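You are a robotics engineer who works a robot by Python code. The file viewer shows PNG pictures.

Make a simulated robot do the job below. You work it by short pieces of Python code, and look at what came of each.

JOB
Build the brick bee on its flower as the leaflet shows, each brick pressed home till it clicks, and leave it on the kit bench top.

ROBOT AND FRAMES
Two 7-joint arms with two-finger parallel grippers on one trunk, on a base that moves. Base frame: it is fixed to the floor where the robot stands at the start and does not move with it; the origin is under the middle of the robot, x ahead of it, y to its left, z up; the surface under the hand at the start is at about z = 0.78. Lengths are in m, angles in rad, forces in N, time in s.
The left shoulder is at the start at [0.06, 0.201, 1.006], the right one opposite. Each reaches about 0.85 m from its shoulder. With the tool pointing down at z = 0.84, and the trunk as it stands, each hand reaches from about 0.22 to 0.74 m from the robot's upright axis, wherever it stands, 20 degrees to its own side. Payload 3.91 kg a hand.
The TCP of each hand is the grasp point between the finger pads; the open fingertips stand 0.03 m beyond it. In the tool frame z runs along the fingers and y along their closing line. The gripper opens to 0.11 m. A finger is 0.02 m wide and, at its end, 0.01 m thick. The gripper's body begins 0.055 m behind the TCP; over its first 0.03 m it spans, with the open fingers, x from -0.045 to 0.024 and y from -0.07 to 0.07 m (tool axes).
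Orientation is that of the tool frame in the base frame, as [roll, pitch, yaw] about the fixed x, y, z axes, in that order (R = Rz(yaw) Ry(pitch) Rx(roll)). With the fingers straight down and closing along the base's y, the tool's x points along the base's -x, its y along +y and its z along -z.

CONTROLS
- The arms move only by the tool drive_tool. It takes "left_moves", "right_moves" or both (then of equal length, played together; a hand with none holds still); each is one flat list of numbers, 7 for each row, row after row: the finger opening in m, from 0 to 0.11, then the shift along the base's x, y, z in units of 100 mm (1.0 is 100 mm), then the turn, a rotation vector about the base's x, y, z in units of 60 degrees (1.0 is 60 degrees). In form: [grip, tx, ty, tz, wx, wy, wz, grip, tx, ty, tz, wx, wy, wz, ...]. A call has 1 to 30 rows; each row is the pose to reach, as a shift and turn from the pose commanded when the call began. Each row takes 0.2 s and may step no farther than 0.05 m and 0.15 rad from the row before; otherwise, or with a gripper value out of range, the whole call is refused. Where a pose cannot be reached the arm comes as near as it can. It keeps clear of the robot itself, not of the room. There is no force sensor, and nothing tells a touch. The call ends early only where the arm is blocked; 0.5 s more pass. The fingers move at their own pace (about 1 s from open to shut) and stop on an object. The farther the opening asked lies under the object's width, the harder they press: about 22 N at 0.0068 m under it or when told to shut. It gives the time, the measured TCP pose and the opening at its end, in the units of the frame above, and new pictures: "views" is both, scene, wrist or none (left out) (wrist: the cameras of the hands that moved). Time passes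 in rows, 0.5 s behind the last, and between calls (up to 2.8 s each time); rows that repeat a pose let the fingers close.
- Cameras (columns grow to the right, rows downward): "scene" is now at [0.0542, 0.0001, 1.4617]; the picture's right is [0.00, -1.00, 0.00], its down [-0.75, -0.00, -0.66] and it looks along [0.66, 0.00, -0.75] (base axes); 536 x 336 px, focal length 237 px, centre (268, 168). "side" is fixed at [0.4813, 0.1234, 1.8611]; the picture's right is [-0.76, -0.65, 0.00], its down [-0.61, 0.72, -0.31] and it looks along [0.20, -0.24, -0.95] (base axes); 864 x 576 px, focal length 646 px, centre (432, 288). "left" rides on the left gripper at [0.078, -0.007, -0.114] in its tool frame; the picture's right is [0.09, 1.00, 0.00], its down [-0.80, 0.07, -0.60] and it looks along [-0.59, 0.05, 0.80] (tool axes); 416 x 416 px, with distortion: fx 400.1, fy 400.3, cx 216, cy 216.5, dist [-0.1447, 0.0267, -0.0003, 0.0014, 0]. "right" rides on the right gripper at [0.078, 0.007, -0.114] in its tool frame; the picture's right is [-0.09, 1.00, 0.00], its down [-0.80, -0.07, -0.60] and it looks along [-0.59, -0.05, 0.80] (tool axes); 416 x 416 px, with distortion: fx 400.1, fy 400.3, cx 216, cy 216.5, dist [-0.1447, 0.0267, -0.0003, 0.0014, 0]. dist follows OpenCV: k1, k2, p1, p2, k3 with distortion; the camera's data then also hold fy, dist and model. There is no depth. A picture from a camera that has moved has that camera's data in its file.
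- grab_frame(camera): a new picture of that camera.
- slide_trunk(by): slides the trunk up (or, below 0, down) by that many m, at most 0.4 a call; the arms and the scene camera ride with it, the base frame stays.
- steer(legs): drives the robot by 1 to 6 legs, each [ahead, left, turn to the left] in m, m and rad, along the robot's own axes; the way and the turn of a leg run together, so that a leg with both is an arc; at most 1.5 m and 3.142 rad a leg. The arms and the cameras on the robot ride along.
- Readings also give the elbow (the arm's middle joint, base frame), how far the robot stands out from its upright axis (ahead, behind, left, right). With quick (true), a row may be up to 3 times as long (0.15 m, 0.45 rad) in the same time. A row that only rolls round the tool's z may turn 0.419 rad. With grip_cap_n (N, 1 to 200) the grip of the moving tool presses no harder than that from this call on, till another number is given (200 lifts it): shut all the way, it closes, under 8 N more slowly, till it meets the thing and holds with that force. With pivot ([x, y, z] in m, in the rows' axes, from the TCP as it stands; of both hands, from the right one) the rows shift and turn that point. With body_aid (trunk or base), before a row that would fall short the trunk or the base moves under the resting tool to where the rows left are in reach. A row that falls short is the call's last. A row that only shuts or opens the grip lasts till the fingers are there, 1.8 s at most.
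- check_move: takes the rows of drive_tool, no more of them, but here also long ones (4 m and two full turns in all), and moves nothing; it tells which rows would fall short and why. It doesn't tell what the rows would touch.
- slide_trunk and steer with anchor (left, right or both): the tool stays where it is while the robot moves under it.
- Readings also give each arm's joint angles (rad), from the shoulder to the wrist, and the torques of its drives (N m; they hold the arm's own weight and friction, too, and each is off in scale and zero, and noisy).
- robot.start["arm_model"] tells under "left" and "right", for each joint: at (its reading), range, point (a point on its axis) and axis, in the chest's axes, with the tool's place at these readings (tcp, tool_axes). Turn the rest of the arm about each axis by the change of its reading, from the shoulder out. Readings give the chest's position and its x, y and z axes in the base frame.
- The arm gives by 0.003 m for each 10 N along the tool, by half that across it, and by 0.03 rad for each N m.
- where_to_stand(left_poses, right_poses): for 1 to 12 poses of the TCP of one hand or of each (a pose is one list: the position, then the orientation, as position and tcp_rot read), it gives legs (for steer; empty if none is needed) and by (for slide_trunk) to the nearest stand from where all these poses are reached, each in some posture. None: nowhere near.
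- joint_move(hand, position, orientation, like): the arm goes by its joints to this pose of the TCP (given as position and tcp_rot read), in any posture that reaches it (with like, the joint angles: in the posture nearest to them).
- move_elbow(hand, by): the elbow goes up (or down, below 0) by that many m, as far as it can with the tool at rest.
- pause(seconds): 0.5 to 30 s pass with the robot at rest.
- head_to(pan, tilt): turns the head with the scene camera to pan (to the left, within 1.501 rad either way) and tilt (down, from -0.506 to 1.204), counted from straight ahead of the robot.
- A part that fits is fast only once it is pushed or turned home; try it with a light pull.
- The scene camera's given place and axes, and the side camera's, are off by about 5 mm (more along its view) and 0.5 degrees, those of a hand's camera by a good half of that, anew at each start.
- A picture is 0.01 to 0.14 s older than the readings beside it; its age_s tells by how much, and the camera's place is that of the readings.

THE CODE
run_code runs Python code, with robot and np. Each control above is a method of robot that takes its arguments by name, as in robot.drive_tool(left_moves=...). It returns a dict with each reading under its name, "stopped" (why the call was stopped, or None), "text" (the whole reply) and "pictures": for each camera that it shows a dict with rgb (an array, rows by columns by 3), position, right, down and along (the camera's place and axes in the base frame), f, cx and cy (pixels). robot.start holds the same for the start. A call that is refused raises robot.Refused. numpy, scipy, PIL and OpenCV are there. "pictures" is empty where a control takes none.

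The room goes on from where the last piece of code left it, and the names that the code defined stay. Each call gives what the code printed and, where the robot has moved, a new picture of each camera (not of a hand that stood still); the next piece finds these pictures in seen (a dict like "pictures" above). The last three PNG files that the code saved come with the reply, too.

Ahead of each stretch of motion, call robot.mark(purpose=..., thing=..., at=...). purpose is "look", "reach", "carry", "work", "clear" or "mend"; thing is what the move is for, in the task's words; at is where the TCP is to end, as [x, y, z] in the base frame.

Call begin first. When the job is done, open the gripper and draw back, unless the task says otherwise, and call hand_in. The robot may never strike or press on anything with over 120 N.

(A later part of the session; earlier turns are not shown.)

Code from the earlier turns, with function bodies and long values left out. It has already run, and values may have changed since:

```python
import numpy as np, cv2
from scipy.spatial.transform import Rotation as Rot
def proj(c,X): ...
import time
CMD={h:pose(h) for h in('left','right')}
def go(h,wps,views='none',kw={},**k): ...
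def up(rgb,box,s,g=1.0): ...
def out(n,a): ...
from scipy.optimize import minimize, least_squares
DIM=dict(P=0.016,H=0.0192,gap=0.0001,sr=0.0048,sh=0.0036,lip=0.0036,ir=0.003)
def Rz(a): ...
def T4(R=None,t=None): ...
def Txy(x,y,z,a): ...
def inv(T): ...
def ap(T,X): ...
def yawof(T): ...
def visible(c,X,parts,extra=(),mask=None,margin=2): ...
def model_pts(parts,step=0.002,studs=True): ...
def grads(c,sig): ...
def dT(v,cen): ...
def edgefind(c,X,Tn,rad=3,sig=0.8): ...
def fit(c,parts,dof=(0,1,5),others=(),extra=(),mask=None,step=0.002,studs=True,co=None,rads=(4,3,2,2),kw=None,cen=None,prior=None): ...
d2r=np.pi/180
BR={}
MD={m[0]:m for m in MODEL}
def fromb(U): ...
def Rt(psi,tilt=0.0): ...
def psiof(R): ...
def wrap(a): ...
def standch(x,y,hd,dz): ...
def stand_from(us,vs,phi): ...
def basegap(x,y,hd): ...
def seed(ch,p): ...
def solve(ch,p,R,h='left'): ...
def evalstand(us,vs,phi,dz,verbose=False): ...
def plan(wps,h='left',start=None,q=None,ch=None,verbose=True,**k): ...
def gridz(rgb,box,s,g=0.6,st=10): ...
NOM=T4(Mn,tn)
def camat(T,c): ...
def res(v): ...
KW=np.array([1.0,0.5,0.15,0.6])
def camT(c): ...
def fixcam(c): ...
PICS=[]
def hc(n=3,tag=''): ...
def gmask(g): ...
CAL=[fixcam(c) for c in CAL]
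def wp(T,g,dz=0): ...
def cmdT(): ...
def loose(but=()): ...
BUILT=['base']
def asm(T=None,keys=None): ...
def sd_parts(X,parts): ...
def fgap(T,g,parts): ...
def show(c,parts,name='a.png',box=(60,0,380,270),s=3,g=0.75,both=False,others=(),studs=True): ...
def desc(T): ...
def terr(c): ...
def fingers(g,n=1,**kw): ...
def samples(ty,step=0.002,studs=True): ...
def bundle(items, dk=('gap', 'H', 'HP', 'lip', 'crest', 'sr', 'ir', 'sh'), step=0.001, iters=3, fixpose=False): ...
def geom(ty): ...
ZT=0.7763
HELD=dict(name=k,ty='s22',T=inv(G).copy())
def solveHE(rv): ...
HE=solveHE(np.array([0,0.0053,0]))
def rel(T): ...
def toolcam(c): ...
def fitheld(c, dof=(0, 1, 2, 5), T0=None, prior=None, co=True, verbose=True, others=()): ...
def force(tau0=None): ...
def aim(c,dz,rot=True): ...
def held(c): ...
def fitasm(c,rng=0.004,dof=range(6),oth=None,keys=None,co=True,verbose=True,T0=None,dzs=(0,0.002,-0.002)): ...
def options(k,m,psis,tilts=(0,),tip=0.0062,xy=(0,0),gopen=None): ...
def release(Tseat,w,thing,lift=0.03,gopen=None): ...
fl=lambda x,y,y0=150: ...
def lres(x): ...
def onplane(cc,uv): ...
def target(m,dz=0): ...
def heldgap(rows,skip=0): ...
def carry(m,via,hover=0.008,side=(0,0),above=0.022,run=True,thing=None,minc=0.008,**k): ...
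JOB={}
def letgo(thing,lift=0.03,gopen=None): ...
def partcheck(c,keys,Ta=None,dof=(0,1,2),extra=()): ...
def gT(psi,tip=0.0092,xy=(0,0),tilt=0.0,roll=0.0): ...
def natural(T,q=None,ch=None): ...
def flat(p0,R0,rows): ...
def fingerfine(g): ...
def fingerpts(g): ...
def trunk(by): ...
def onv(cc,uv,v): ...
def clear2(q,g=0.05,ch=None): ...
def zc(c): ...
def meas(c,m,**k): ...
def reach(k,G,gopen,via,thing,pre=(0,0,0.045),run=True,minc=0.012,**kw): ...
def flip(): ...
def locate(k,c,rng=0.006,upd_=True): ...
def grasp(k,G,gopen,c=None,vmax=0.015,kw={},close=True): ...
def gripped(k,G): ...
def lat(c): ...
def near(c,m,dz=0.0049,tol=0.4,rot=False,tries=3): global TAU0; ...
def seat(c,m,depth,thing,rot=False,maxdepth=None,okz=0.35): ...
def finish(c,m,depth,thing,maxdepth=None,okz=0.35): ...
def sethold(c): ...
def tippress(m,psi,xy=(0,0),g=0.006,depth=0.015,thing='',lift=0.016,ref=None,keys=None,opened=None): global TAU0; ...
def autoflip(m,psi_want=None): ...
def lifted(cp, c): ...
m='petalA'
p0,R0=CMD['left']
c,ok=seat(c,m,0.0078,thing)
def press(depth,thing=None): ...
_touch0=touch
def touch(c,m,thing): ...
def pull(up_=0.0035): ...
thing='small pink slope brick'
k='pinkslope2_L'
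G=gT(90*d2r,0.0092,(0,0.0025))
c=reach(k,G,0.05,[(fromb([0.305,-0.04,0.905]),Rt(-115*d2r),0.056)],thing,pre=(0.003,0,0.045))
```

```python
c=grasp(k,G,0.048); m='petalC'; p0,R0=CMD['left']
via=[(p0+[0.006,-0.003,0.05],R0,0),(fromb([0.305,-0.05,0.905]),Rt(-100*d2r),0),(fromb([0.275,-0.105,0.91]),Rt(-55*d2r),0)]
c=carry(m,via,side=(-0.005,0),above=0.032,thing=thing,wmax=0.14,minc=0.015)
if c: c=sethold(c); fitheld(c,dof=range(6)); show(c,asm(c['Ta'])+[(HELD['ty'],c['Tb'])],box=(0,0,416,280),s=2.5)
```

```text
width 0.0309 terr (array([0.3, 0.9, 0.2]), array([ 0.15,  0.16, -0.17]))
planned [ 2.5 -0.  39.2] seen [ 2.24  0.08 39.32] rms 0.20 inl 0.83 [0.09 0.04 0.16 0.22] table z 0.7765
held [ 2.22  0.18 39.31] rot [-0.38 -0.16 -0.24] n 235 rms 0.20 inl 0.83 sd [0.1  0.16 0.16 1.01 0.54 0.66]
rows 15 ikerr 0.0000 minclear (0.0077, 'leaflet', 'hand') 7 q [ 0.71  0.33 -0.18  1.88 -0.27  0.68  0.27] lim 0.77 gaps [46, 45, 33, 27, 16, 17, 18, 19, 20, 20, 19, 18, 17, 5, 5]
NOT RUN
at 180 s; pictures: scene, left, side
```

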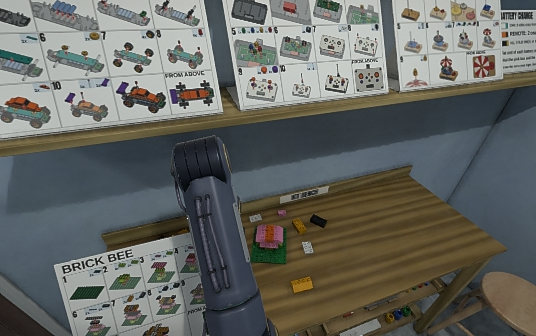

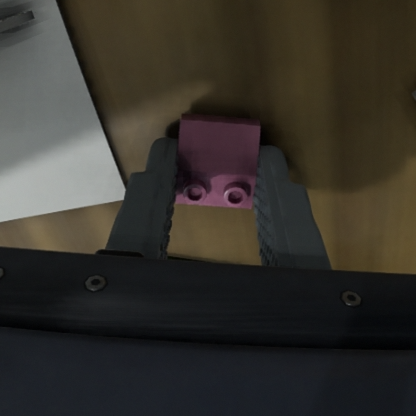

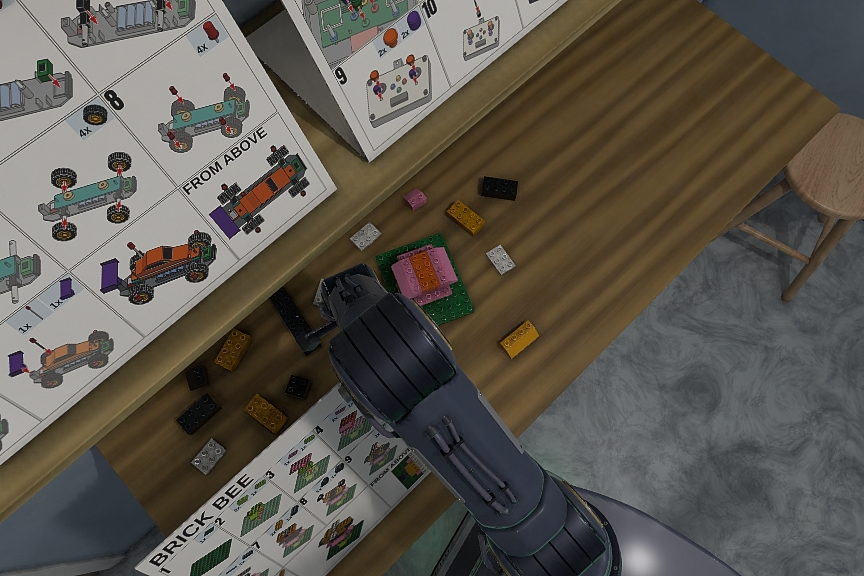

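```python
via=[(p0+[0.006,-0.003,0.05],R0,0),(fromb([0.31,-0.06,0.908]),Rt(-100*d2r),0),(fromb([0.29,-0.135,0.912]),Rt(-58*d2r),0)]
c=carry(m,via,side=(-0.005,0),above=0.032,thing=thing,wmax=0.14,minc=0.018)
if c:
    c=sethold(c); fitheld(c,dof=range(6)); show(c,asm(c['Ta'])+[(HELD['ty'],c['Tb'])],box=(0,0,416,280),s=2.5)
```

```text
rows 16 ikerr 0.0000 minclear (0.0231, 'leaflet', 'fore2') 0 q [ 0.69  0.33 -0.19  1.88 -0.26  0.68  0.26] lim 0.77 gaps [46, 44, 37, 27, 19, 20, 20, 21, 22, 22, 21, 20, 19, 17, 5, 5]
dq [ 0.03 -0.01  0.03  0.01 -0.02  0.    0.01]
asm (0.7265 -0.1543 0.7762 | -28.24) tilt [-0.02 -0.53] n 1267 rms 0.21 inl 0.91 sd [0.03 0.03 0.1  0.08 0.1  0.05]
held [ 2.51  0.03 38.92] rot [0.   0.   0.01] n 236 rms 0.23 inl 0.87 sd [0.09 0.04 0.17 0.24]
hover petalC off [ 0.53 -5.29  8.06 -0.06 -0.35 -0.05] inhand [ 2.5  0.  38.9] asm (0.7265 -0.1543 0.7762 | -28.24) (1267, np.float64(0.21), 0.91) g 0.0309
hover petalC off [ 0.52 -5.18  7.86 -0.06 -0.35 -0.06] inhand [ 2.4  0.  39.1] asm (0.7265 -0.1543 0.7762 | -28.24) (1267, np.float64(0.21), 0.91) g 0.0309
held [ 2.51  0.01 38.92] rot [0.08 0.03 0.05] n 236 rms 0.23 inl 0.87 sd [0.1  0.16 0.18 1.04 0.57 0.68]
at 184 s; pictures: scene, left, side, a.png
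```

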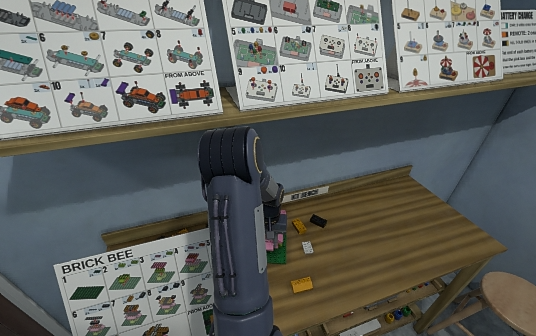

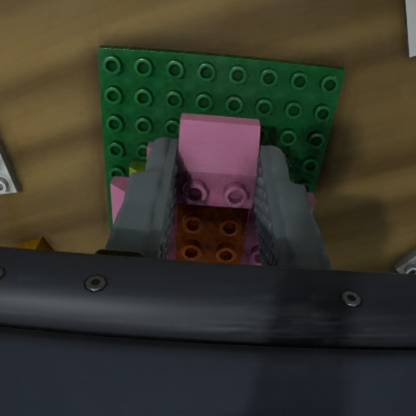

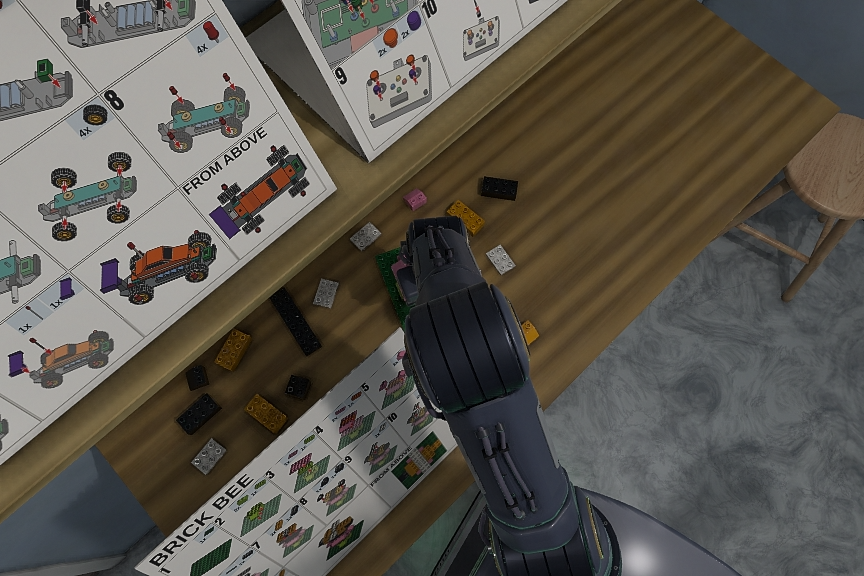

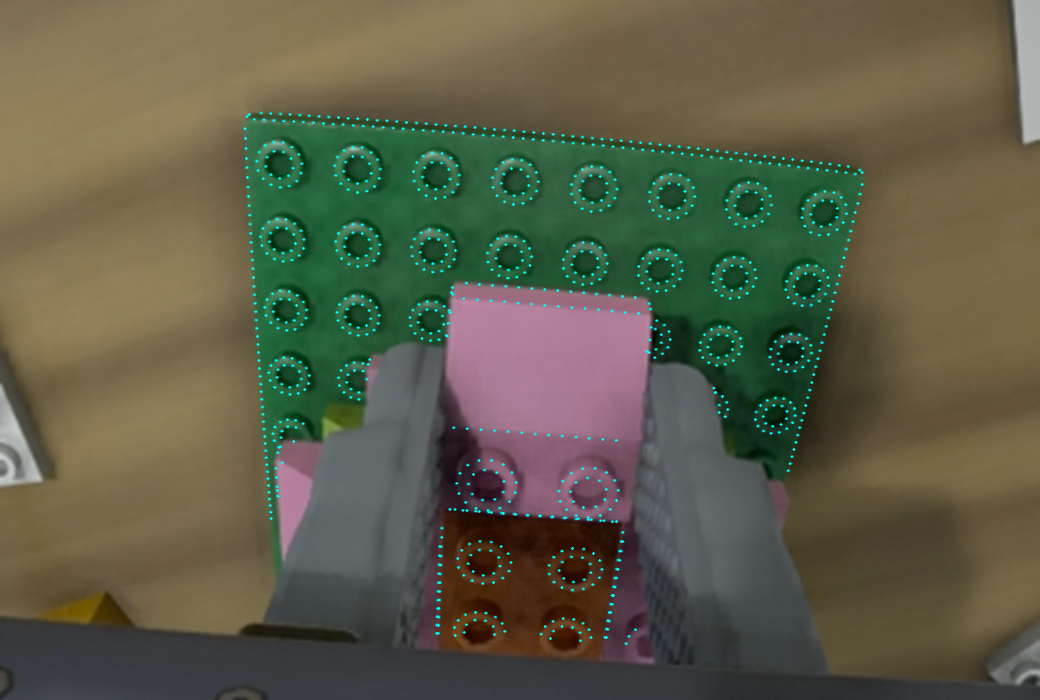

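```python
c,ok=seat(c,m,0.006,thing); print(ok)
out('a.png',up(c['rgb'],(110,90,330,270),4,0.7))
```

```text
near petalC off [-0.56  0.29  5.38 -0.24 -0.36 -0.16] inhand [ 2.4  0.  39.1] asm (0.7282 -0.1538 0.7760 | -28.07) (1320, np.float64(0.22), 0.89) g 0.0309
touch petalC off [ 0.1  -0.11  2.95 -0.12 -0.32 -0.07] inhand [ 2.4  0.  39.1] asm (0.7270 -0.1541 0.7757 | -28.36) (1293, np.float64(0.23), 0.9) g 0.0309
  F [ 0.7 -1.2  3.2] zc 2.73
press petalC off [ 0.15 -0.02  0.27 -0.21 -0.19 -0.07] inhand [ 2.5  0.  39.1] asm (0.7283 -0.1546 0.7763 | -28.36) (1286, np.float64(0.23), 0.92) g 0.0309
  zc 0.21  tool over seat 39.38
  depth 0.006 F [-1.6  0.4 17.2] travel since touch 2.68
pull petalC off [ 0.12  0.05  0.38  0.79 -0.17 -0.15] inhand [ 2.5  0.  39.1] asm (0.7255 -0.1536 0.7791 | -28.22) (1299, np.float64(0.23), 0.87) g 0.0309
  zc 0.44  tool over seat 39.53
  hand rose over the bench [-0.5  0.1  3.4] 0.94 holds
True
at 188 s; pictures: scene, left, side, a.png
```

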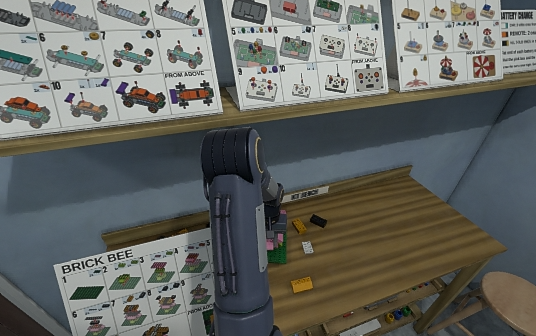

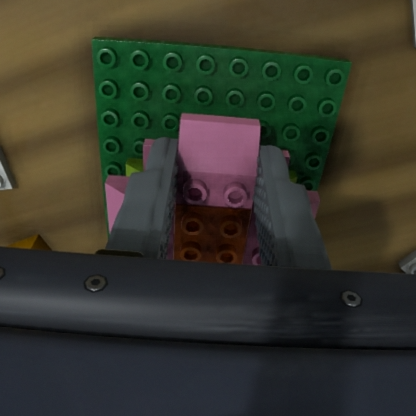

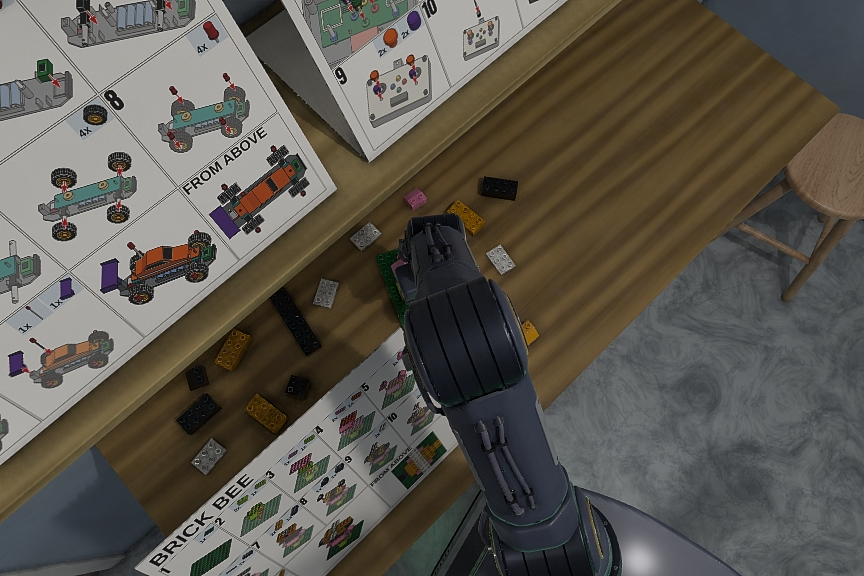

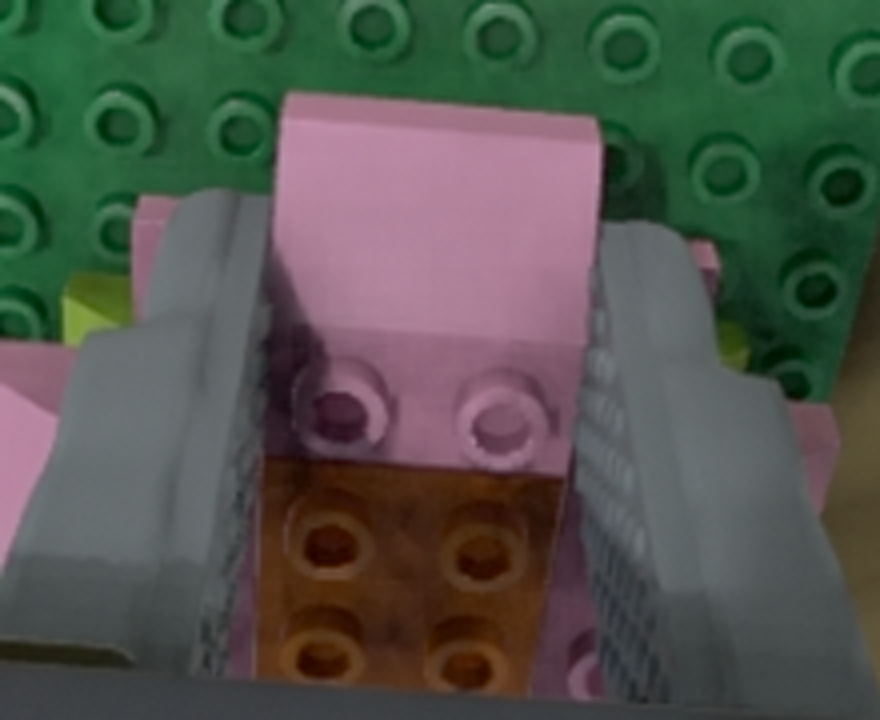

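```python
fitheld(JOB['press'],dof=range(6)); fitheld(c,dof=range(6))
def after(keys,dof=(2,)):
    c=hc(3,'after '+BUILT[-1]); rest=[x for x in BUILT if x not in keys]
    c['Ta']=fitasm(c,keys=rest,oth=asm(keys=keys),dzs=(0,)); partcheck(c,keys,dof=dof); partcheck(c,keys,dof=range(6)); Ta=c['Ta']; BR['green'][1]=Txy(Ta[0,3],Ta[1,3],ZT,yawof(Ta)); return c
letgo(thing,lift=0.032); c=after(['petalC']); partcheck(c,['orange','petalA','petalB','pplate'],dof=(2,))
show(c,asm(c['Ta']),box=(100,0,340,200),s=3,both=True)
```

```text
held [ 2.42  0.12 39.39] rot [-0.24  0.55 -0.16] n 237 rms 0.22 inl 0.90 sd [0.09 0.16 0.17 1.02 0.53 0.66]
held [ 2.46  0.08 39.21] rot [-0.19  0.37 -0.07] n 236 rms 0.22 inl 0.88 sd [0.1  0.16 0.18 1.03 0.55 0.67]
asm (0.7263 -0.1523 0.7773 | -27.88) tilt [-0.15 -0.35] n 1758 rms 0.24 inl 0.90 sd [0.04 0.03 0.12 0.08 0.1  0.05]
   petalC [-0.   -0.    0.09  0.    0.    0.  ] n 300 rms 0.23 inl 0.94 [0.06]
   petalC [ 0.1  -0.16  0.24 -0.49 -0.02  0.27] n 300 rms 0.20 inl 0.95 [0.09 0.1  0.2  0.7  0.52 0.39]
   orange [-0.    0.    0.11  0.    0.    0.  ] n 442 rms 0.31 inl 0.92 [0.09]
   petalA [-0.    0.    0.09  0.    0.    0.  ] n 197 rms 0.28 inl 0.80 [0.12]
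   petalB [ 0.   -0.    0.16  0.    0.    0.  ] n 239 rms 0.22 inl 0.94 [0.08]
   pplate [ 0.   -0.   -0.14  0.    0.    0.  ] n 174 rms 0.21 inl 0.71 [0.1]
at 189 s; pictures: scene, left, side, a.png
```

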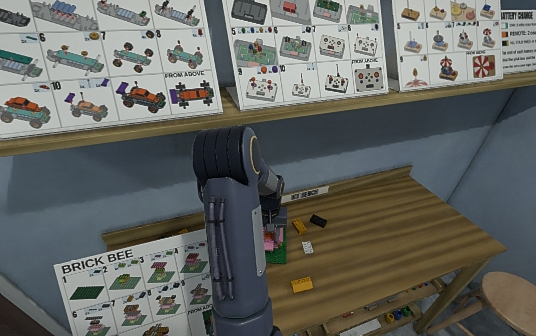

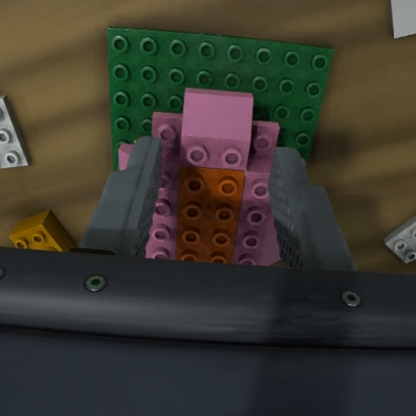

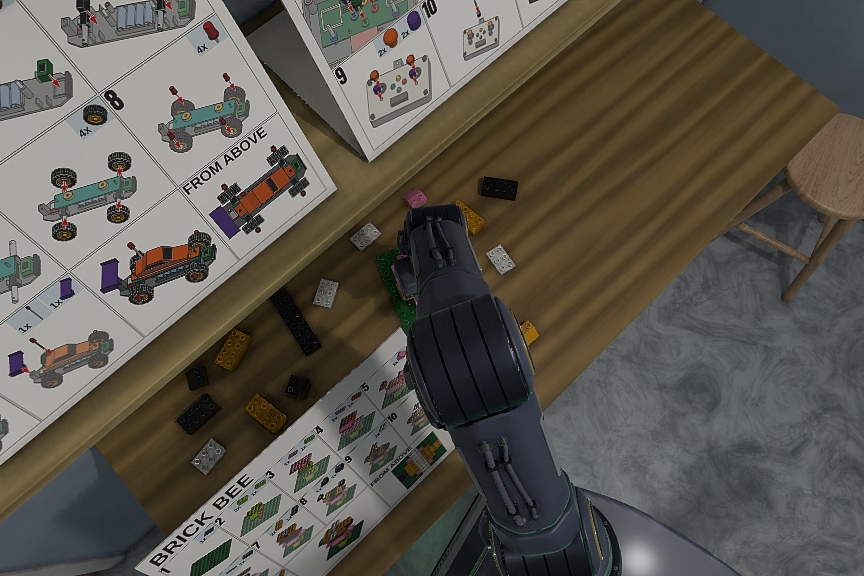

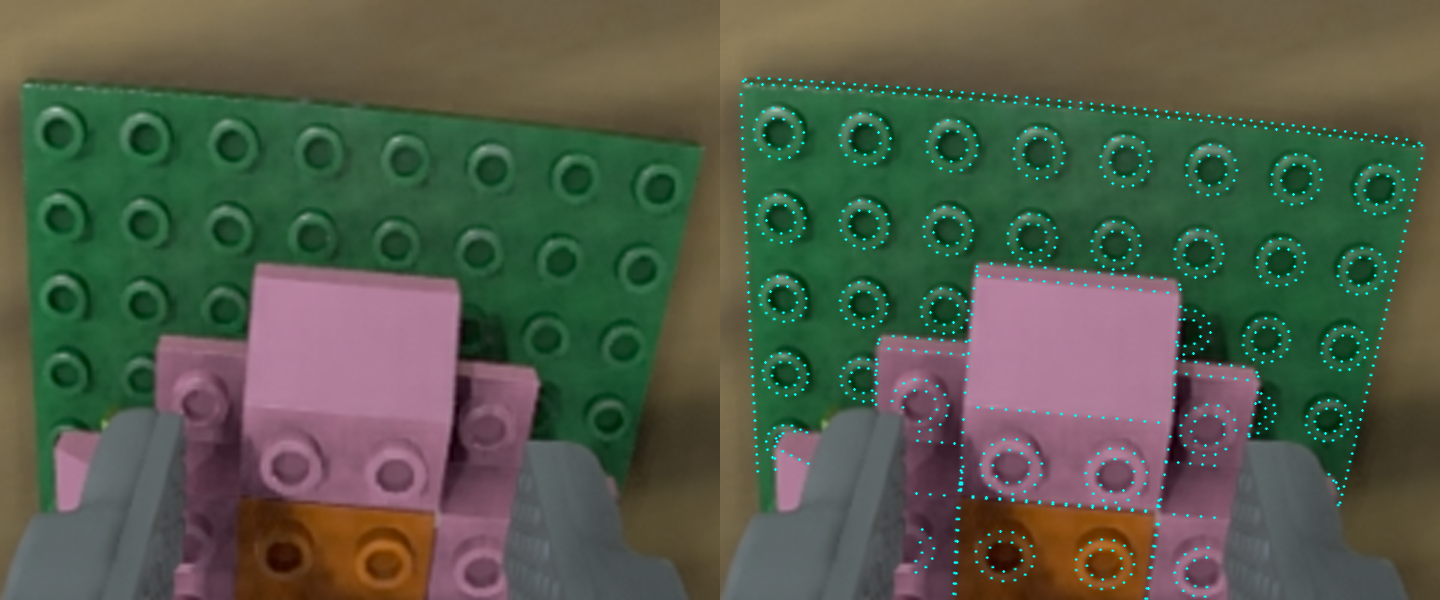

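```python
thing='second small pink slope brick'; k='pink2_R'; G=gT(-90*d2r,0.0092,(0,0.0025))
c=reach(k,G,0.05,[(fromb([0.33,-0.16,0.912]),Rt(-22*d2r),0.05),(fromb([0.40,-0.205,0.895]),Rt(-16*d2r),0.05)],thing,pre=(-0.004,0,0.045))
if c and JOB['down']>0.012:
    c=grasp(k,G,0.05); m='petalD'; p0,R0=CMD['left']
    c=carry(m,[(p0+[-0.008,0.002,0.06],R0,0)],side=(0.005,0),above=0.03,thing=thing)
    if c: c=sethold(c); fitheld(c,dof=range(6)); show(c,asm(c['Ta'])+[(HELD['ty'],c['Tb'])],box=(0,0,416,280),s=2.5)
```

```text
rows 7 ikerr 0.0000 minclear (0.0284, 'wall', 'hand') at 6 end (0.0284, 'wall', 'hand') q [ 0.74  0.86 -0.15  0.89 -0.13  1.14  0.41] lim 0.86 j 4
finger gaps [17, 22, 25, 38, 58, 38, 27]
rows 5 ikerr 0.0000 minclear (0.0245, 'wall', 'hand') at 4 end (0.0245, 'wall', 'hand') q [ 0.77  0.94 -0.15  0.87 -0.13  1.08  0.4 ] lim 0.83 j 4
at grasp ['79 upper', '76 upper', '24 hand'] fgap 38.3
dq [-0.   -0.   -0.01  0.    0.01  0.01 -0.  ] chest z 1.0462
(array([ 0.8,  0.7, -0.6]), array([0.21, 0.28, 0.19]))
pink2_R moved [-0.1 -0.2] -0.3 (0.8458 -0.2663 0.7763 | 75.67) n 211 rms 0.29 inl 0.88 | z free (0.8462 -0.2664 0.7754 | 75.72) 0.20 0.89 sdz 0.23
rows 5 ikerr 0.0000 minclear (0.0244, 'wall', 'hand') at 4 end (0.0244, 'wall', 'hand') q [ 0.76  0.94 -0.16  0.87 -0.12  1.08  0.39] lim 0.83 j 4
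at grasp ['80 upper', '76 upper', '24 hand'] fgap 38.0
width 0.0306 terr (array([-0.4, -0.1,  0.4]), array([ 0.11,  0.08, -0.11]))
planned [-2.5 -0.  39.2] seen [-3.2   0.02 39.12] rms 0.19 inl 0.77 [0.11 0.05 0.2  0.27] table z 0.7768
held [-3.4   0.02 39.39] rot [ 0.12 -0.4  -0.09] n 228 rms 0.17 inl 0.80 sd [0.11 0.07 0.19 0.36 0.18 0.29]
rows 8 ikerr 0.0000 minclear (0.0272, 'wall', 'hand') 0 q [ 0.77  0.53 -0.15  1.48 -0.19  0.87  0.17] lim 0.85 gaps [40, 36, 42, 44, 25, 13, 5, 5]
dq [ 0.02 -0.    0.03 -0.   -0.02  0.01  0.02]
asm (0.7250 -0.1527 0.7767 | -27.97) tilt [ 0.06 -0.41] n 993 rms 0.27 inl 0.79 sd [0.04 0.03 0.08 0.07 0.08 0.06]
held [-2.9   0.01 38.56] rot [ 0.    0.   -0.31] n 196 rms 0.21 inl 0.76 sd [0.17 0.06 0.3  0.36]
hover petalD off [ 1.65 -3.51  7.85  0.19  0.34  0.61] inhand [-2.9  0.  38.6] asm (0.7250 -0.1527 0.7767 | -27.97) (993, np.float64(0.27), 0.79) g 0.0306
hover petalD off [ 1.65 -3.67  7.58  0.19  0.34  0.55] inhand [-3.1  0.  38.8] asm (0.7250 -0.1527 0.7767 | -27.97) (993, np.float64(0.27), 0.79) g 0.0306
held [-5.69  0.83 42.8 ] rot [-1.11 -1.38 -0.1 ] n 227 rms 0.22 inl 0.68 sd [0.19 0.2  0.33 0.84 0.25 0.58]
at 196 s; pictures: scene, left, side, a.png
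```

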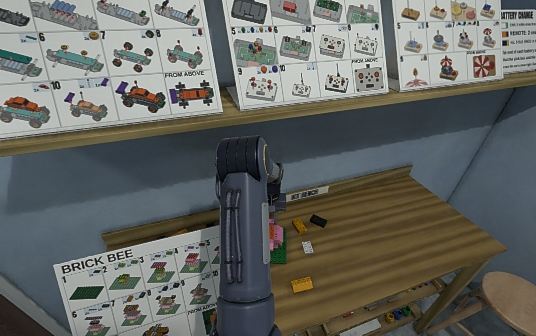

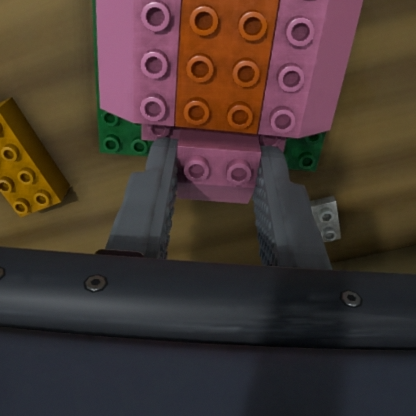

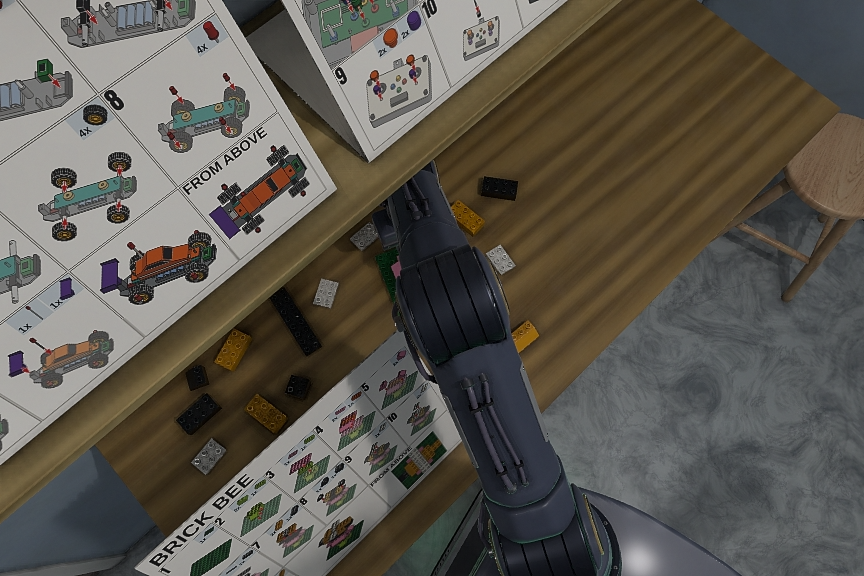

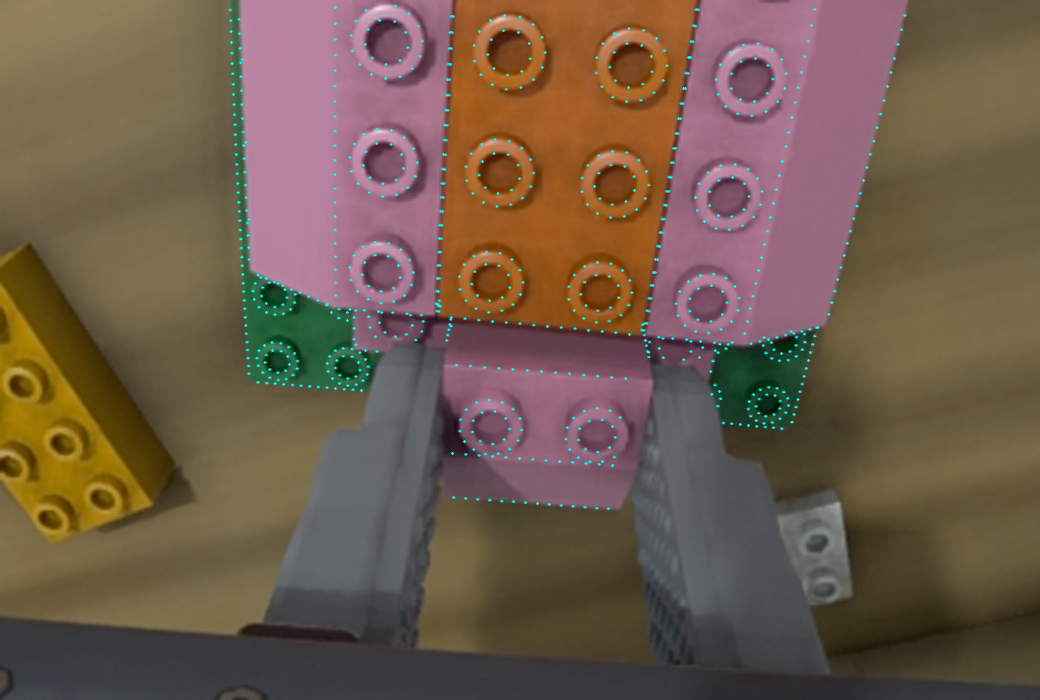

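```python
def fitheld(c,dof=(0,1),T0=None,prior=None,co=True,verbose=True,others=()):
    ct=toolcam(c); T0=HELD['T'] if T0 is None else T0; ty=HELD['ty']; dof=list(dof)
    if len(dof)<6 and HELD.get('lock',True): dof=[d for d in dof if d!=5]
    Dm,st=fit(ct,[(ty,T0)],dof=(0,1),mask=c['mask'],co=dict(rng=0.0015,st=0.0005,arng=0.0,ast=0.02) if co else None,step=0.001,rads=(3,2),others=others); T=Dm@T0
    Dm,st=fit(ct,[(ty,T)],dof=dof,mask=c['mask'],step=0.001,rads=(2.5,2,1.5,1.5),prior=prior,others=others); T=Dm@T; c['heldst']=(st['n'],round(st['rms'],2),round(st['inl'],2))
    if verbose: print('held',(T[:3,3]*1e3).round(2),'rot',(Rot.from_matrix(T[:3,:3]@T0[:3,:3].T).as_rotvec()/d2r).round(2),'n',st['n'],'rms %.2f inl %.2f'%(st['rms'],st['inl']),'sd',st['sd'].round(2))
    return T
def lockrot():
    R0=inv(HELD['G'])[:3,:3]; T=HELD['T']
    if Rot.from_matrix(T[:3,:3]@R0.T).magnitude()>1: R0=R0@Rz(np.pi)
    T[:3,:3]=R0
_sethold0=sethold
def sethold(c):
    HELD['zs'].append(c['Th'][2,3]); z=np.median(HELD['zs']+[inv(HELD['G'])[2,3]+0.0002]); T=c['Th'].copy(); o=HE[:3,3]; P_=ap(T,[0,0,0.01]); T[:3,3]+=(P_-o)/(P_-o)[2]*(z-T[2,3]); HELD['T']=T
    if HELD.get('lock',True): lockrot()
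    return meas(c,c['m'],hdof=(0,1,5),dzs=(0,))
def finish(c,m,depth,thing,maxdepth=None,okz=0.45,up_=0.0035):
    c=press(depth,thing); down=lambda c:0.5*(c['zc']+c['off'][2,3]*1e3)<okz
    if not down(c) and maxdepth: c=press(maxdepth,thing)
    if not down(c): print('not down'); return c,False
    c=pull(up_); return c,JOB['held']
def seat(c,m,depth,thing,rot=False,maxdepth=None,okz=0.45,up_=0.0035):
    c=near(c,m,rot=rot)
    if not JOB['ok']: print('not aligned'); return c,False
    c,ok=touch(c,m,thing)
    if not ok: print('not engaged'); return c,False
    return finish(c,m,depth,thing,maxdepth,okz,up_)
HELD['zs']=[0.03912]; c=sethold(c)
c,ok=seat(c,m,0.006,thing,up_=0.003); print(ok)
if ok:
    letgo(thing,lift=0.032); c=after(['petalD']); show(c,asm(c['Ta']),box=(100,0,340,200),s=3,both=True)
```

```text
hover petalD off [ 1.67 -3.83  7.29  0.19  0.34  0.53] inhand [-3.2  0.  39.1] asm (0.7250 -0.1527 0.7767 | -27.97) (993, np.float64(0.27), 0.79) g 0.0306
near petalD off [ 0.36 -0.    5.33  0.04  0.3  -0.2 ] inhand [-3.2  0.1 39.1] asm (0.7278 -0.1542 0.7765 | -27.88) (934, np.float64(0.28), 0.8) g 0.0306
touch petalD off [-0.02 -0.39  2.43 -0.02  0.2  -0.22] inhand [-3.3  0.1 39.1] asm (0.7263 -0.1529 0.7770 | -27.81) (913, np.float64(0.29), 0.82) g 0.0306
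  F [0.4 0.4 3.1] zc 3.08
press petalD off [ 0.   -0.48 -0.52 -0.14  0.   -0.2 ] inhand [-3.4  0.1 39.1] asm (0.7263 -0.1529 0.7759 | -27.90) (893, np.float64(0.29), 0.8) g 0.0306
  zc 0.27  tool over seat 38.60
  depth 0.006 F [-0.7  1.9 13.5] travel since touch 2.94
pull petalD off [ 0.16 -0.82 -0.12  0.18  0.05 -0.02] inhand [-3.3  0.1 39.1] asm (0.7255 -0.1529 0.7789 | -28.17) (899, np.float64(0.31), 0.68) g 0.0306
  zc 1.27  tool over seat 39.01
  hand rose over the bench [-0.4 -0.2  3.2] 0.96 holds
True
asm (0.7257 -0.1532 0.7775 | -27.94) tilt [-0.01 -0.32] n 1159 rms 0.31 inl 0.77 sd [0.06 0.04 0.12 0.08 0.1  0.08]
   petalD [0.   0.   0.62 0.   0.   0.  ] n 264 rms 0.27 inl 0.83 [0.09]
   petalD [ 0.2  -0.04  0.22  0.48 -0.35 -0.21] n 263 rms 0.20 inl 0.83 [0.16 0.09 0.3  0.41 0.31 0.24]
at 201 s; pictures: scene, left, side, a.png
```

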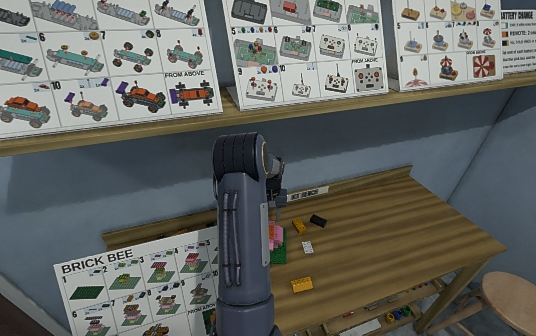

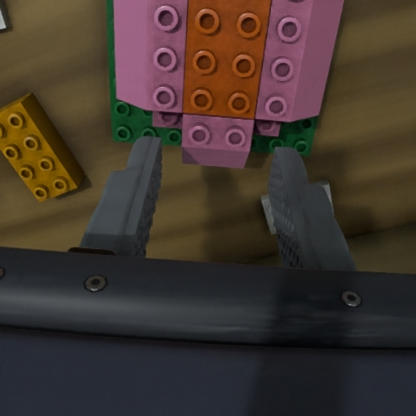

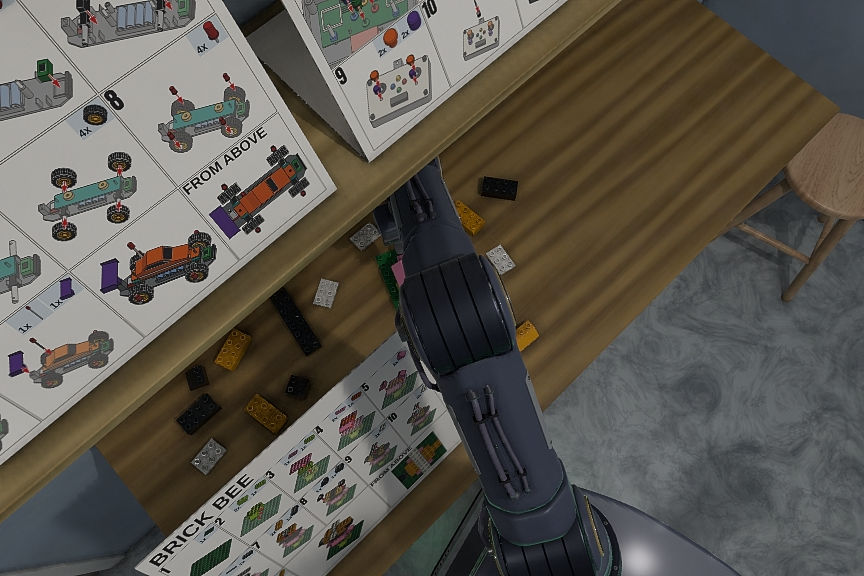

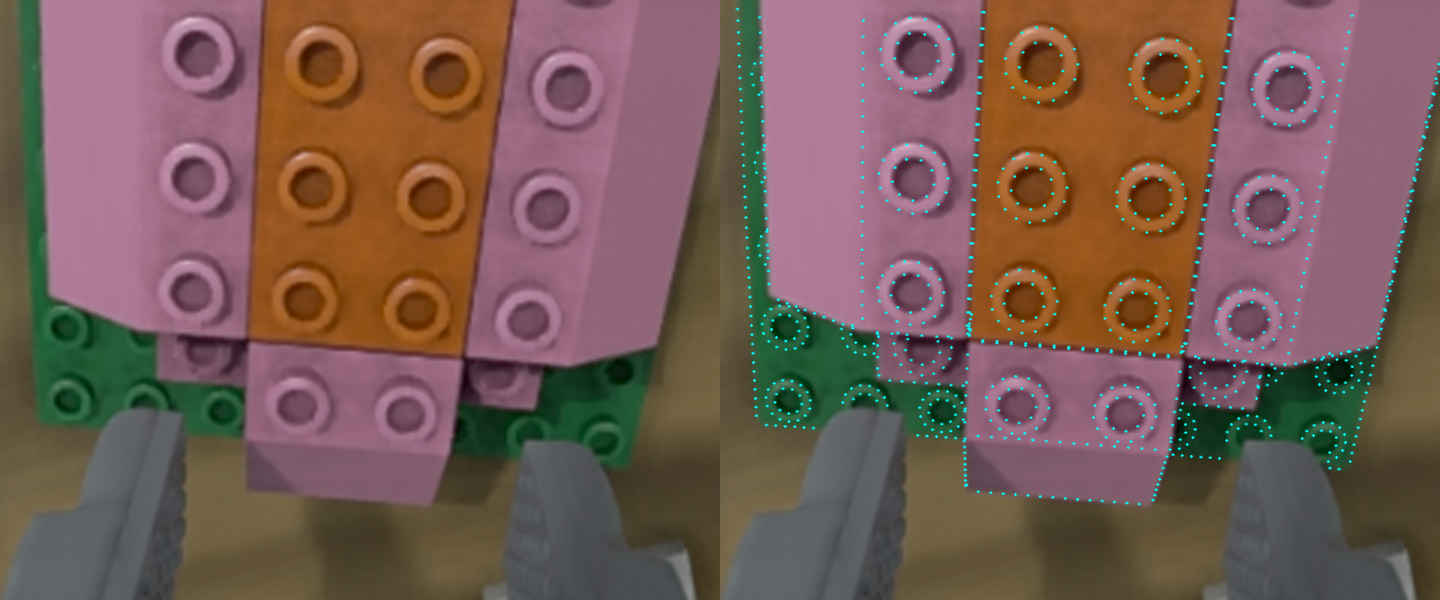

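```python
order=['base','leafA','stem1','leafB','stem2','pplate','orange','petalB','petalA','petalC','petalD']
items=[]
for i,cc in enumerate(PICS):
    t=cc['tag'].split()
    if 'Ta' not in cc or len(t)<2 or t[1] not in order: continue
    n=order.index(t[1])
    if t[0]=='hover' and n>=3: items.append((cc,order[:n],[(MD[t[1]][1],cc['Tb'])]))
    if t[0] in('after','above'): items.append((cc,order[:n+1],[]))
    if t[0]=='press' and n>=2 and (i+1<len(PICS) and PICS[i+1]['tag'].startswith('pull')): items.append((cc,order[:n+1],[]))
print([x[0]['tag'] for x in items])
def mT(m,dz=0): 
    lv=m[4]; nb={0:(0,0),1:(0,1),4:(1,1),7:(2,1),8:(2,2),11:(3,2),14:(4,2),15:(4,3),18:(5,3),19:(5,4)}[lv]
    return Txy(m[2]*DIM['P'],m[3]*DIM['P'],nb[0]*DIM['H']+nb[1]*DIM['HP']+dz,m[5]*d2r)
def asmBA(items,dk=('gap','H','lip','crest','sr','ir','sh','bot'),intr=True,step=0.002,iters=3):
    d0=np.array([DIM[k] for k in dk]); nd=len(dk)+4; x=np.zeros(nd); Ts=[it[0]['Ta'].copy() for it in items]
    def setd(x):
        for k_,v in zip(dk,d0+x[:len(dk)]*1e-3): DIM[k_]=v
    def cam(c,x):
        d={k_:c[k_] for k_ in('position','right','down','along','rgb')}; y=x[len(dk):]*(1 if intr else 0)
        d.update(f=c['f']+y[0],fy=c['fy']+y[0],cx=c['cx']+y[1],cy=c['cy']+y[2],dist=c['dist']+np.array([y[3]*0.01,0,0,0,0])); return d
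    for it in range(iters):
        setd(x); A=np.diag(np.r_[np.full(len(dk),0.3),[0.05,0.05,0.05,0.3]]**2); b=-A@x; tot=[]; per=[]
        for j,(c,keys,oth) in enumerate(items):
            cc=cam(c,x); cc[('g',0.7)]=grads(c,0.7); parts=asm(Ts[j],keys); X,Tn,K,I=model_pts(parts,step); ok=visible(cc,X,parts+oth,(),c['mask'])
            q,n,w,off=edgefind(cc,X[ok],Tn[ok],2,0.7); w=w*KW[K[ok]]; cen=Ts[j][:3,3]
            f=lambda cc_,X_:((proj(cc_,X_)-q)*n).sum(1); r=f(cc,X[ok]); w=w/(1+(r/0.5)**2); S_=np.array([1e-3]*3+[0.01]*3)
            Jp=np.stack([(f(cc,ap(dT(np.eye(6)[d]*S_[d]*0.1,cen),X[ok]))-r)*10 for d in range(6)],1); Jd=[]
            for d in range(nd):
                x2=x+np.eye(nd)[d]*0.05; setd(x2); X2=model_pts(asm(Ts[j],keys),step)[0] if d<len(dk) else X; Jd.append((f(cam(c,x2),X2[ok])-r)*20)
            setd(x); Jd=np.stack(Jd,1); Hpp=np.linalg.inv(Jp.T@(Jp*w[:,None])); Hpd=Jp.T@(Jd*w[:,None])
            A+=Jd.T@(Jd*w[:,None])-Hpd.T@Hpp@Hpd; b-=Jd.T@(r*w)-Hpd.T@Hpp@(Jp.T@(r*w)); per.append((Hpp,Hpd,Jp.T@(r*w),cen,S_)); tot.append(np.sqrt((w*r*r).sum()/w.sum()))
        dx=np.linalg.solve(A,b); x=x+dx
        for j,(Hpp,Hpd,g,cen,S_) in enumerate(per): Ts[j]=dT(-Hpp@(g+Hpd@dx)*S_,cen)@Ts[j]
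        print('rms',np.mean(tot).round(3),x.round(2))
    setd(x); print({k_:round(float(DIM[k_]*1e3),2) for k_ in dk},'sd',(np.sqrt(np.diag(np.linalg.inv(A)))*0.5).round(2)); return x,Ts
DIM0=dict(DIM); t0=time.time(); x,Ts_=asmBA(items,intr=False,iters=4); DIM1=dict(DIM); DIM.update(DIM0); x,Ts_=asmBA(items,intr=True,iters=4); DIM2=dict(DIM); DIM.update(DIM0); print(time.time()-t0)
```

```text
['press stem1', 'hover leafB', 'press leafB', 'hover stem2', 'press stem2', 'hover pplate', 'press pplate', 'above pplate', 'hover orange', 'press orange', 'hover petalB', 'press petalB', 'hover petalA', 'press petalA', 'hover petalC', 'press petalC', 'after petalC', 'hover petalD', 'press petalD', 'after petalD']
rms 0.304 [ 0.03  0.09  0.23 -0.09 -0.04  0.06  0.15 -0.05  0.    0.    0.    0.  ]
rms 0.267 [ 0.05  0.11  0.29 -0.16 -0.05  0.08  0.18 -0.08  0.    0.    0.    0.  ]
rms 0.263 [ 0.06  0.12  0.3  -0.23 -0.05  0.09  0.18 -0.11  0.    0.    0.    0.  ]
rms 0.262 [ 0.06  0.12  0.3  -0.29 -0.05  0.09  0.18 -0.12  0.    0.    0.    0.  ]
{'gap': 0.2, 'H': 19.32, 'lip': 7.5, 'crest': 0.22, 'sr': 4.61, 'ir': 2.92, 'sh': 4.35, 'bot': 0.58} sd [ 0.01  0.01  0.04  0.02  0.01  0.    0.02  0.05 10.   10.   10.    1.67]
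rms 0.304 [ 0.04  0.01  0.18 -0.07 -0.04  0.06  0.13 -0.07 -2.31 -0.52 -2.25 -0.12]
rms 0.263 [ 0.05  0.    0.23 -0.14 -0.05  0.08  0.15 -0.11 -3.04 -0.64 -2.9  -0.14]
rms 0.259 [ 0.06  0.    0.23 -0.21 -0.05  0.08  0.14 -0.14 -3.26 -0.7  -3.06 -0.15]
rms 0.258 [ 0.06  0.    0.22 -0.28 -0.05  0.09  0.14 -0.15 -3.34 -0.75 -3.1  -0.15]
{'gap': 0.2, 'H': 19.2, 'lip': 7.42, 'crest': 0.24, 'sr': 4.61, 'ir': 2.92, 'sh': 4.31, 'bot': 0.55} sd [0.01 0.02 0.04 0.02 0.01 0.   0.02 0.05 0.39 0.35 0.69 0.08]
11.138689517974854
at 201 s; pictures: none, as the robot has not moved
```

```python
DIM.update(DIM2); DIM['H']=0.0192
INTR=dict(f=400.1-3.34,fy=400.3-3.34,cx=216-0.75,cy=216.5-3.1,dist=np.array([-0.1447-0.0015,0.0267,-0.0003,0.0014,0]))
old=camat(HE,CAL[0]); new=dict(old); new.update(INTR)
Xs=np.array([[a,b,z] for a in np.linspace(-0.04,0.05,6) for b in np.linspace(-0.06,0.06,6) for z in(0.02,0.035,0.05)]); U=proj(old,Xs)
s=least_squares(lambda v:(proj(camat(dT(v*1e-3,HE[:3,3])@HE,new),Xs)-U).ravel(),np.zeros(6)); print(s.x,np.sqrt(np.mean(s.fun**2)))
HE_old=HE.copy(); HE=dT(s.x*1e-3,HE[:3,3])@HE
def fixcam(c):
    if 'given' not in c: c['given']=camT(c)
    Tt=c['given']@inv(NOM); d=camat(Tt@HE,c); d.update(INTR); d['tool']=Tt; return d
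CAL=[fixcam(c_) for c_ in CAL]
tl=[]
for cc,keys,oth in items:
    c2=fixcam(cc); Ta=fitasm(c2,keys=keys,oth=oth,T0=cc['Ta'],dzs=(0,),co=False,verbose=False); R=c2['tool'][:3,:3]; e=np.cross(Ta[:3,2],[0,0,1]); tl.append(R.T@e/d2r)
    print(cc['tag'],'psi %.0f'%(psiof(R)/d2r),desc(Ta),'tilt(tool)',tl[-1][:2].round(2),c2['asmst'][1:])
print(np.mean(tl,0))
for cc in [x[0] for x in items if x[0]['tag'].startswith('after')]:
    c2=fixcam(cc); kk=cc['tag'].split()[1]; B0=list(BUILT); BUILT[:]=order[:order.index(kk)+1]
    c2['Ta']=fitasm(c2,keys=BUILT[:-1],oth=asm(cc['Ta'],[kk]),T0=cc['Ta'],dzs=(0,),co=False); partcheck(c2,[kk,'orange','petalA','petalB'],dof=(2,)); partcheck(c2,[kk]); BUILT[:]=B0
```

```text
[-0.7057  0.0154  1.4542  1.8779  6.0578  0.8299] 0.0690474768962721
press stem1 psi 63 (0.7258 -0.1552 0.7757 | -27.19) tilt(tool) [ 0.05 -0.11] (np.float64(0.22), 0.93)
hover leafB psi -117 (0.7258 -0.1540 0.7772 | -27.27) tilt(tool) [ 0.03 -0.06] (np.float64(0.2), 0.87)
press leafB psi -117 (0.7258 -0.1533 0.7764 | -27.21) tilt(tool) [-0.02 -0.03] (np.float64(0.21), 0.87)
hover stem2 psi 63 (0.7248 -0.1557 0.7772 | -27.76) tilt(tool) [ 0.03 -0.06] (np.float64(0.21), 0.9)
press stem2 psi 62 (0.7240 -0.1569 0.7767 | -27.80) tilt(tool) [ 0.08 -0.05] (np.float64(0.22), 0.88)
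hover pplate psi -27 (0.7249 -0.1531 0.7769 | -27.76) tilt(tool) [0.14 0.02] (np.float64(0.2), 0.94)
press pplate psi -28 (0.7268 -0.1556 0.7765 | -28.03) tilt(tool) [ 0.19 -0.09] (np.float64(0.2), 0.94)
above pplate psi -28 (0.7274 -0.1545 0.7766 | -27.92) tilt(tool) [ 0.2  -0.17] (np.float64(0.2), 0.93)
hover orange psi -28 (0.7274 -0.1548 0.7774 | -27.80) tilt(tool) [ 0.13 -0.24] (np.float64(0.2), 0.92)
press orange psi -28 (0.7268 -0.1533 0.7773 | -27.84) tilt(tool) [ 0.13 -0.24] (np.float64(0.21), 0.91)
hover petalB psi -118 (0.7263 -0.1554 0.7771 | -28.08) tilt(tool) [ 0.05 -0.21] (np.float64(0.22), 0.86)
press petalB psi -118 (0.7262 -0.1552 0.7765 | -28.15) tilt(tool) [0.08 0.29] (np.float64(0.23), 0.85)
hover petalA psi -118 (0.7257 -0.1552 0.7766 | -28.28) tilt(tool) [-0.02 -0.06] (np.float64(0.2), 0.82)
press petalA psi -118 (0.7289 -0.1533 0.7771 | -28.26) tilt(tool) [ 0.05 -0.85] (np.float64(0.28), 0.78)
hover petalC psi -28 (0.7263 -0.1542 0.7768 | -28.26) tilt(tool) [ 0.45 -0.12] (np.float64(0.18), 0.92)
press petalC psi -28 (0.7281 -0.1544 0.7765 | -28.34) tilt(tool) [0.44 0.09] (np.float64(0.19), 0.92)
after petalC psi -28 (0.7260 -0.1522 0.7777 | -27.87) tilt(tool) [ 0.42 -0.2 ] (np.float64(0.21), 0.89)
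hover petalD psi -27 (0.7250 -0.1528 0.7767 | -28.01) tilt(tool) [ 0.22 -0.23] (np.float64(0.23), 0.82)
press petalD psi -28 (0.7263 -0.1530 0.7758 | -27.94) tilt(tool) [ 0.24 -0.13] (np.float64(0.25), 0.83)
after petalD psi -28 (0.7255 -0.1531 0.7779 | -27.93) tilt(tool) [ 0.29 -0.16] (np.float64(0.25), 0.8)
[ 0.1588 -0.1314 -0.0005]
asm (0.7260 -0.1522 0.7777 | -27.88) tilt [-0.11 -0.41] n 1759 rms 0.21 inl 0.90 sd [0.03 0.02 0.1  0.06 0.09 0.05]
   petalC [-0.   -0.    0.33  0.    0.    0.  ] n 300 rms 0.22 inl 0.92 [0.06]
   orange [ 0. -0. -0.  0.  0.  0.] n 442 rms 0.30 inl 0.90 [0.08]
   petalA [ 0.   -0.   -0.04  0.    0.    0.  ] n 201 rms 0.32 inl 0.72 [0.14]
   petalB [ 0.   -0.    0.05  0.    0.    0.  ] n 239 rms 0.21 inl 0.94 [0.07]
   petalC [ 0.06 -0.11  0.6   0.    0.    0.  ] n 300 rms 0.22 inl 0.93 [0.08 0.04 0.2 ]
asm (0.7256 -0.1531 0.7778 | -27.95) tilt [-0.03 -0.34] n 1167 rms 0.23 inl 0.80 sd [0.04 0.02 0.08 0.05 0.07 0.06]
   petalD [0.   0.   0.65 0.   0.   0.  ] n 264 rms 0.29 inl 0.92 [0.09]
   orange [-0.    0.01  1.94  0.    0.    0.  ] n 418 rms 0.42 inl 0.41 [0.2]
   petalA [-0.    0.    0.08  0.    0.    0.  ] n 322 rms 0.20 inl 0.91 [0.07]
   petalB [ 0.   -0.    0.25  0.    0.    0.  ] n 331 rms 0.26 inl 0.84 [0.08]
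   petalD [ 0.1  -0.3  -0.04  0.    0.    0.  ] n 262 rms 0.26 inl 0.93 [0.15 0.07 0.33]
at 201 s; pictures: none, as the robot has not moved
```

```python
ZT=0.7768
for k_ in BR: BR[k_][1][2,3]=ZT
thing='black 2x4 brick'; k='black24_R'; G=gT(np.pi); BR[k][1][:2,3]+=[-0.003,0.001]
c=reach(k,G,0.05,[(fromb([0.345,-0.22,0.905]),Rt(-5*d2r),0.05)],thing)
if c and JOB['down']>0.012:
    locate('yellow24_R',c); show(c,loose(),'b.png',box=(60,0,380,240),s=2.5,g=0.5)
    c=grasp(k,G,0.05); m='legs'; autoflip(m,-28*d2r); p0,R0=CMD['left']
    c=carry(m,[(p0+[0,0.008,0.07],Rt(25*d2r),0),(fromb([0.315,-0.22,0.915]),Rt(-5*d2r),0)],above=0.018,thing=thing)
    if c: c=sethold(c); print(c['heldst']); show(c,asm(c['Ta'])+[(HELD['ty'],c['Tb'])],box=(60,0,380,280),s=2.5,g=0.55,both=True)
```

```text
rows 9 ikerr 0.0000 minclear (0.0308, 'shelf', 'fore1') at 0 end (0.0862, 'shelf', 'elbow') q [ 0.42  0.95 -0.3   0.87 -0.05  1.15  1.42] lim 0.84 j 4
finger gaps [15, 17, 23, 33, 43, 47, 38, 30, 27]
rows 5 ikerr 0.0000 minclear (0.0876, 'shelf', 'elbow') at 0 end (0.0899, 'splash', 'hand') q [ 0.44  1.02 -0.3   0.87 -0.04  1.07  1.41] lim 0.84 j 4
at grasp ['135 upper', '98 elbow', '89 hand'] fgap 29.3
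dq [-0.01 -0.   -0.02  0.    0.01  0.   -0.01] chest z 1.0453
(array([-1. ,  0.3, -0.6]), array([ 0.39,  0.11, -0.08]))
black24_R moved [-0.8  0.7] 0.4 (0.7383 -0.3821 0.7768 | -148.86) n 418 rms 0.26 inl 0.86 | z free (0.7383 -0.3821 0.7766 | -148.86) 0.21 0.87 sdz 0.14
rows 5 ikerr 0.0000 minclear (0.0878, 'shelf', 'elbow') at 0 end (0.0904, 'splash', 'hand') q [ 0.43  1.01 -0.32  0.89 -0.03  1.07  1.41] lim 0.85 j 4
at grasp ['136 upper', '97 elbow', '90 hand'] fgap 28.7
yellow24_R moved [-4.   1.8] 0.0 (0.7480 -0.2944 0.7768 | 178.89) n 167 rms 0.21 inl 0.90 | z free (0.7480 -0.2944 0.7767 | 178.89) 0.18 0.91 sdz 0.21
width 0.0305 terr (array([0. , 0.7, 0.1]), array([-0.27, -0.05, -0.04]))
planned [ 0.   0.  39.2] seen [ 0.95  0.07 39.79] rms 0.27 inl 0.82 [0.06 0.03 0.13 0.12] table z 0.7767
held [ 0.81 -0.1  39.83] rot [ 0.46 -0.6   0.18] n 555 rms 0.20 inl 0.88 sd [0.06 0.07 0.1  0.31 0.16 0.1 ]
place at psi -29
rows 12 ikerr 0.0000 minclear (0.0407, 'shelf', 'fore1') 7 q [ 0.71  0.38 -0.18  1.69 -0.21  0.82  0.19] lim 0.86 gaps [41, 38, 49, 56, 61, 49, 40, 24, 23, 23, 15, 4]
dq [ 0.02 -0.    0.02 -0.   -0.01  0.   -0.  ]
asm (0.7262 -0.1546 0.7769 | -28.13) tilt [ 0.33 -0.46] n 1092 rms 0.25 inl 0.83 sd [0.03 0.02 0.07 0.06 0.08 0.05]
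held [ 0.8   0.11 40.05] rot [0. 0. 0.] n 554 rms 0.29 inl 0.85 sd [0.07 0.03 0.14]
hover legs off [-0.93  1.46  8.27 -0.38 -0.42  0.05] inhand [ 0.8  0.1 40.1] asm (0.7262 -0.1546 0.7769 | -28.13) (1092, np.float64(0.25), 0.83) g 0.0305
hover legs off [-1.07  1.47  8.53 -0.39 -0.42 -0.61] inhand [ 0.9  0.1 39.8] asm (0.7262 -0.1546 0.7769 | -28.14) (1106, np.float64(0.25), 0.82) g 0.0305
(550, np.float64(0.27), 0.76)
at 209 s; pictures: scene, left, side, b.png, a.png
```

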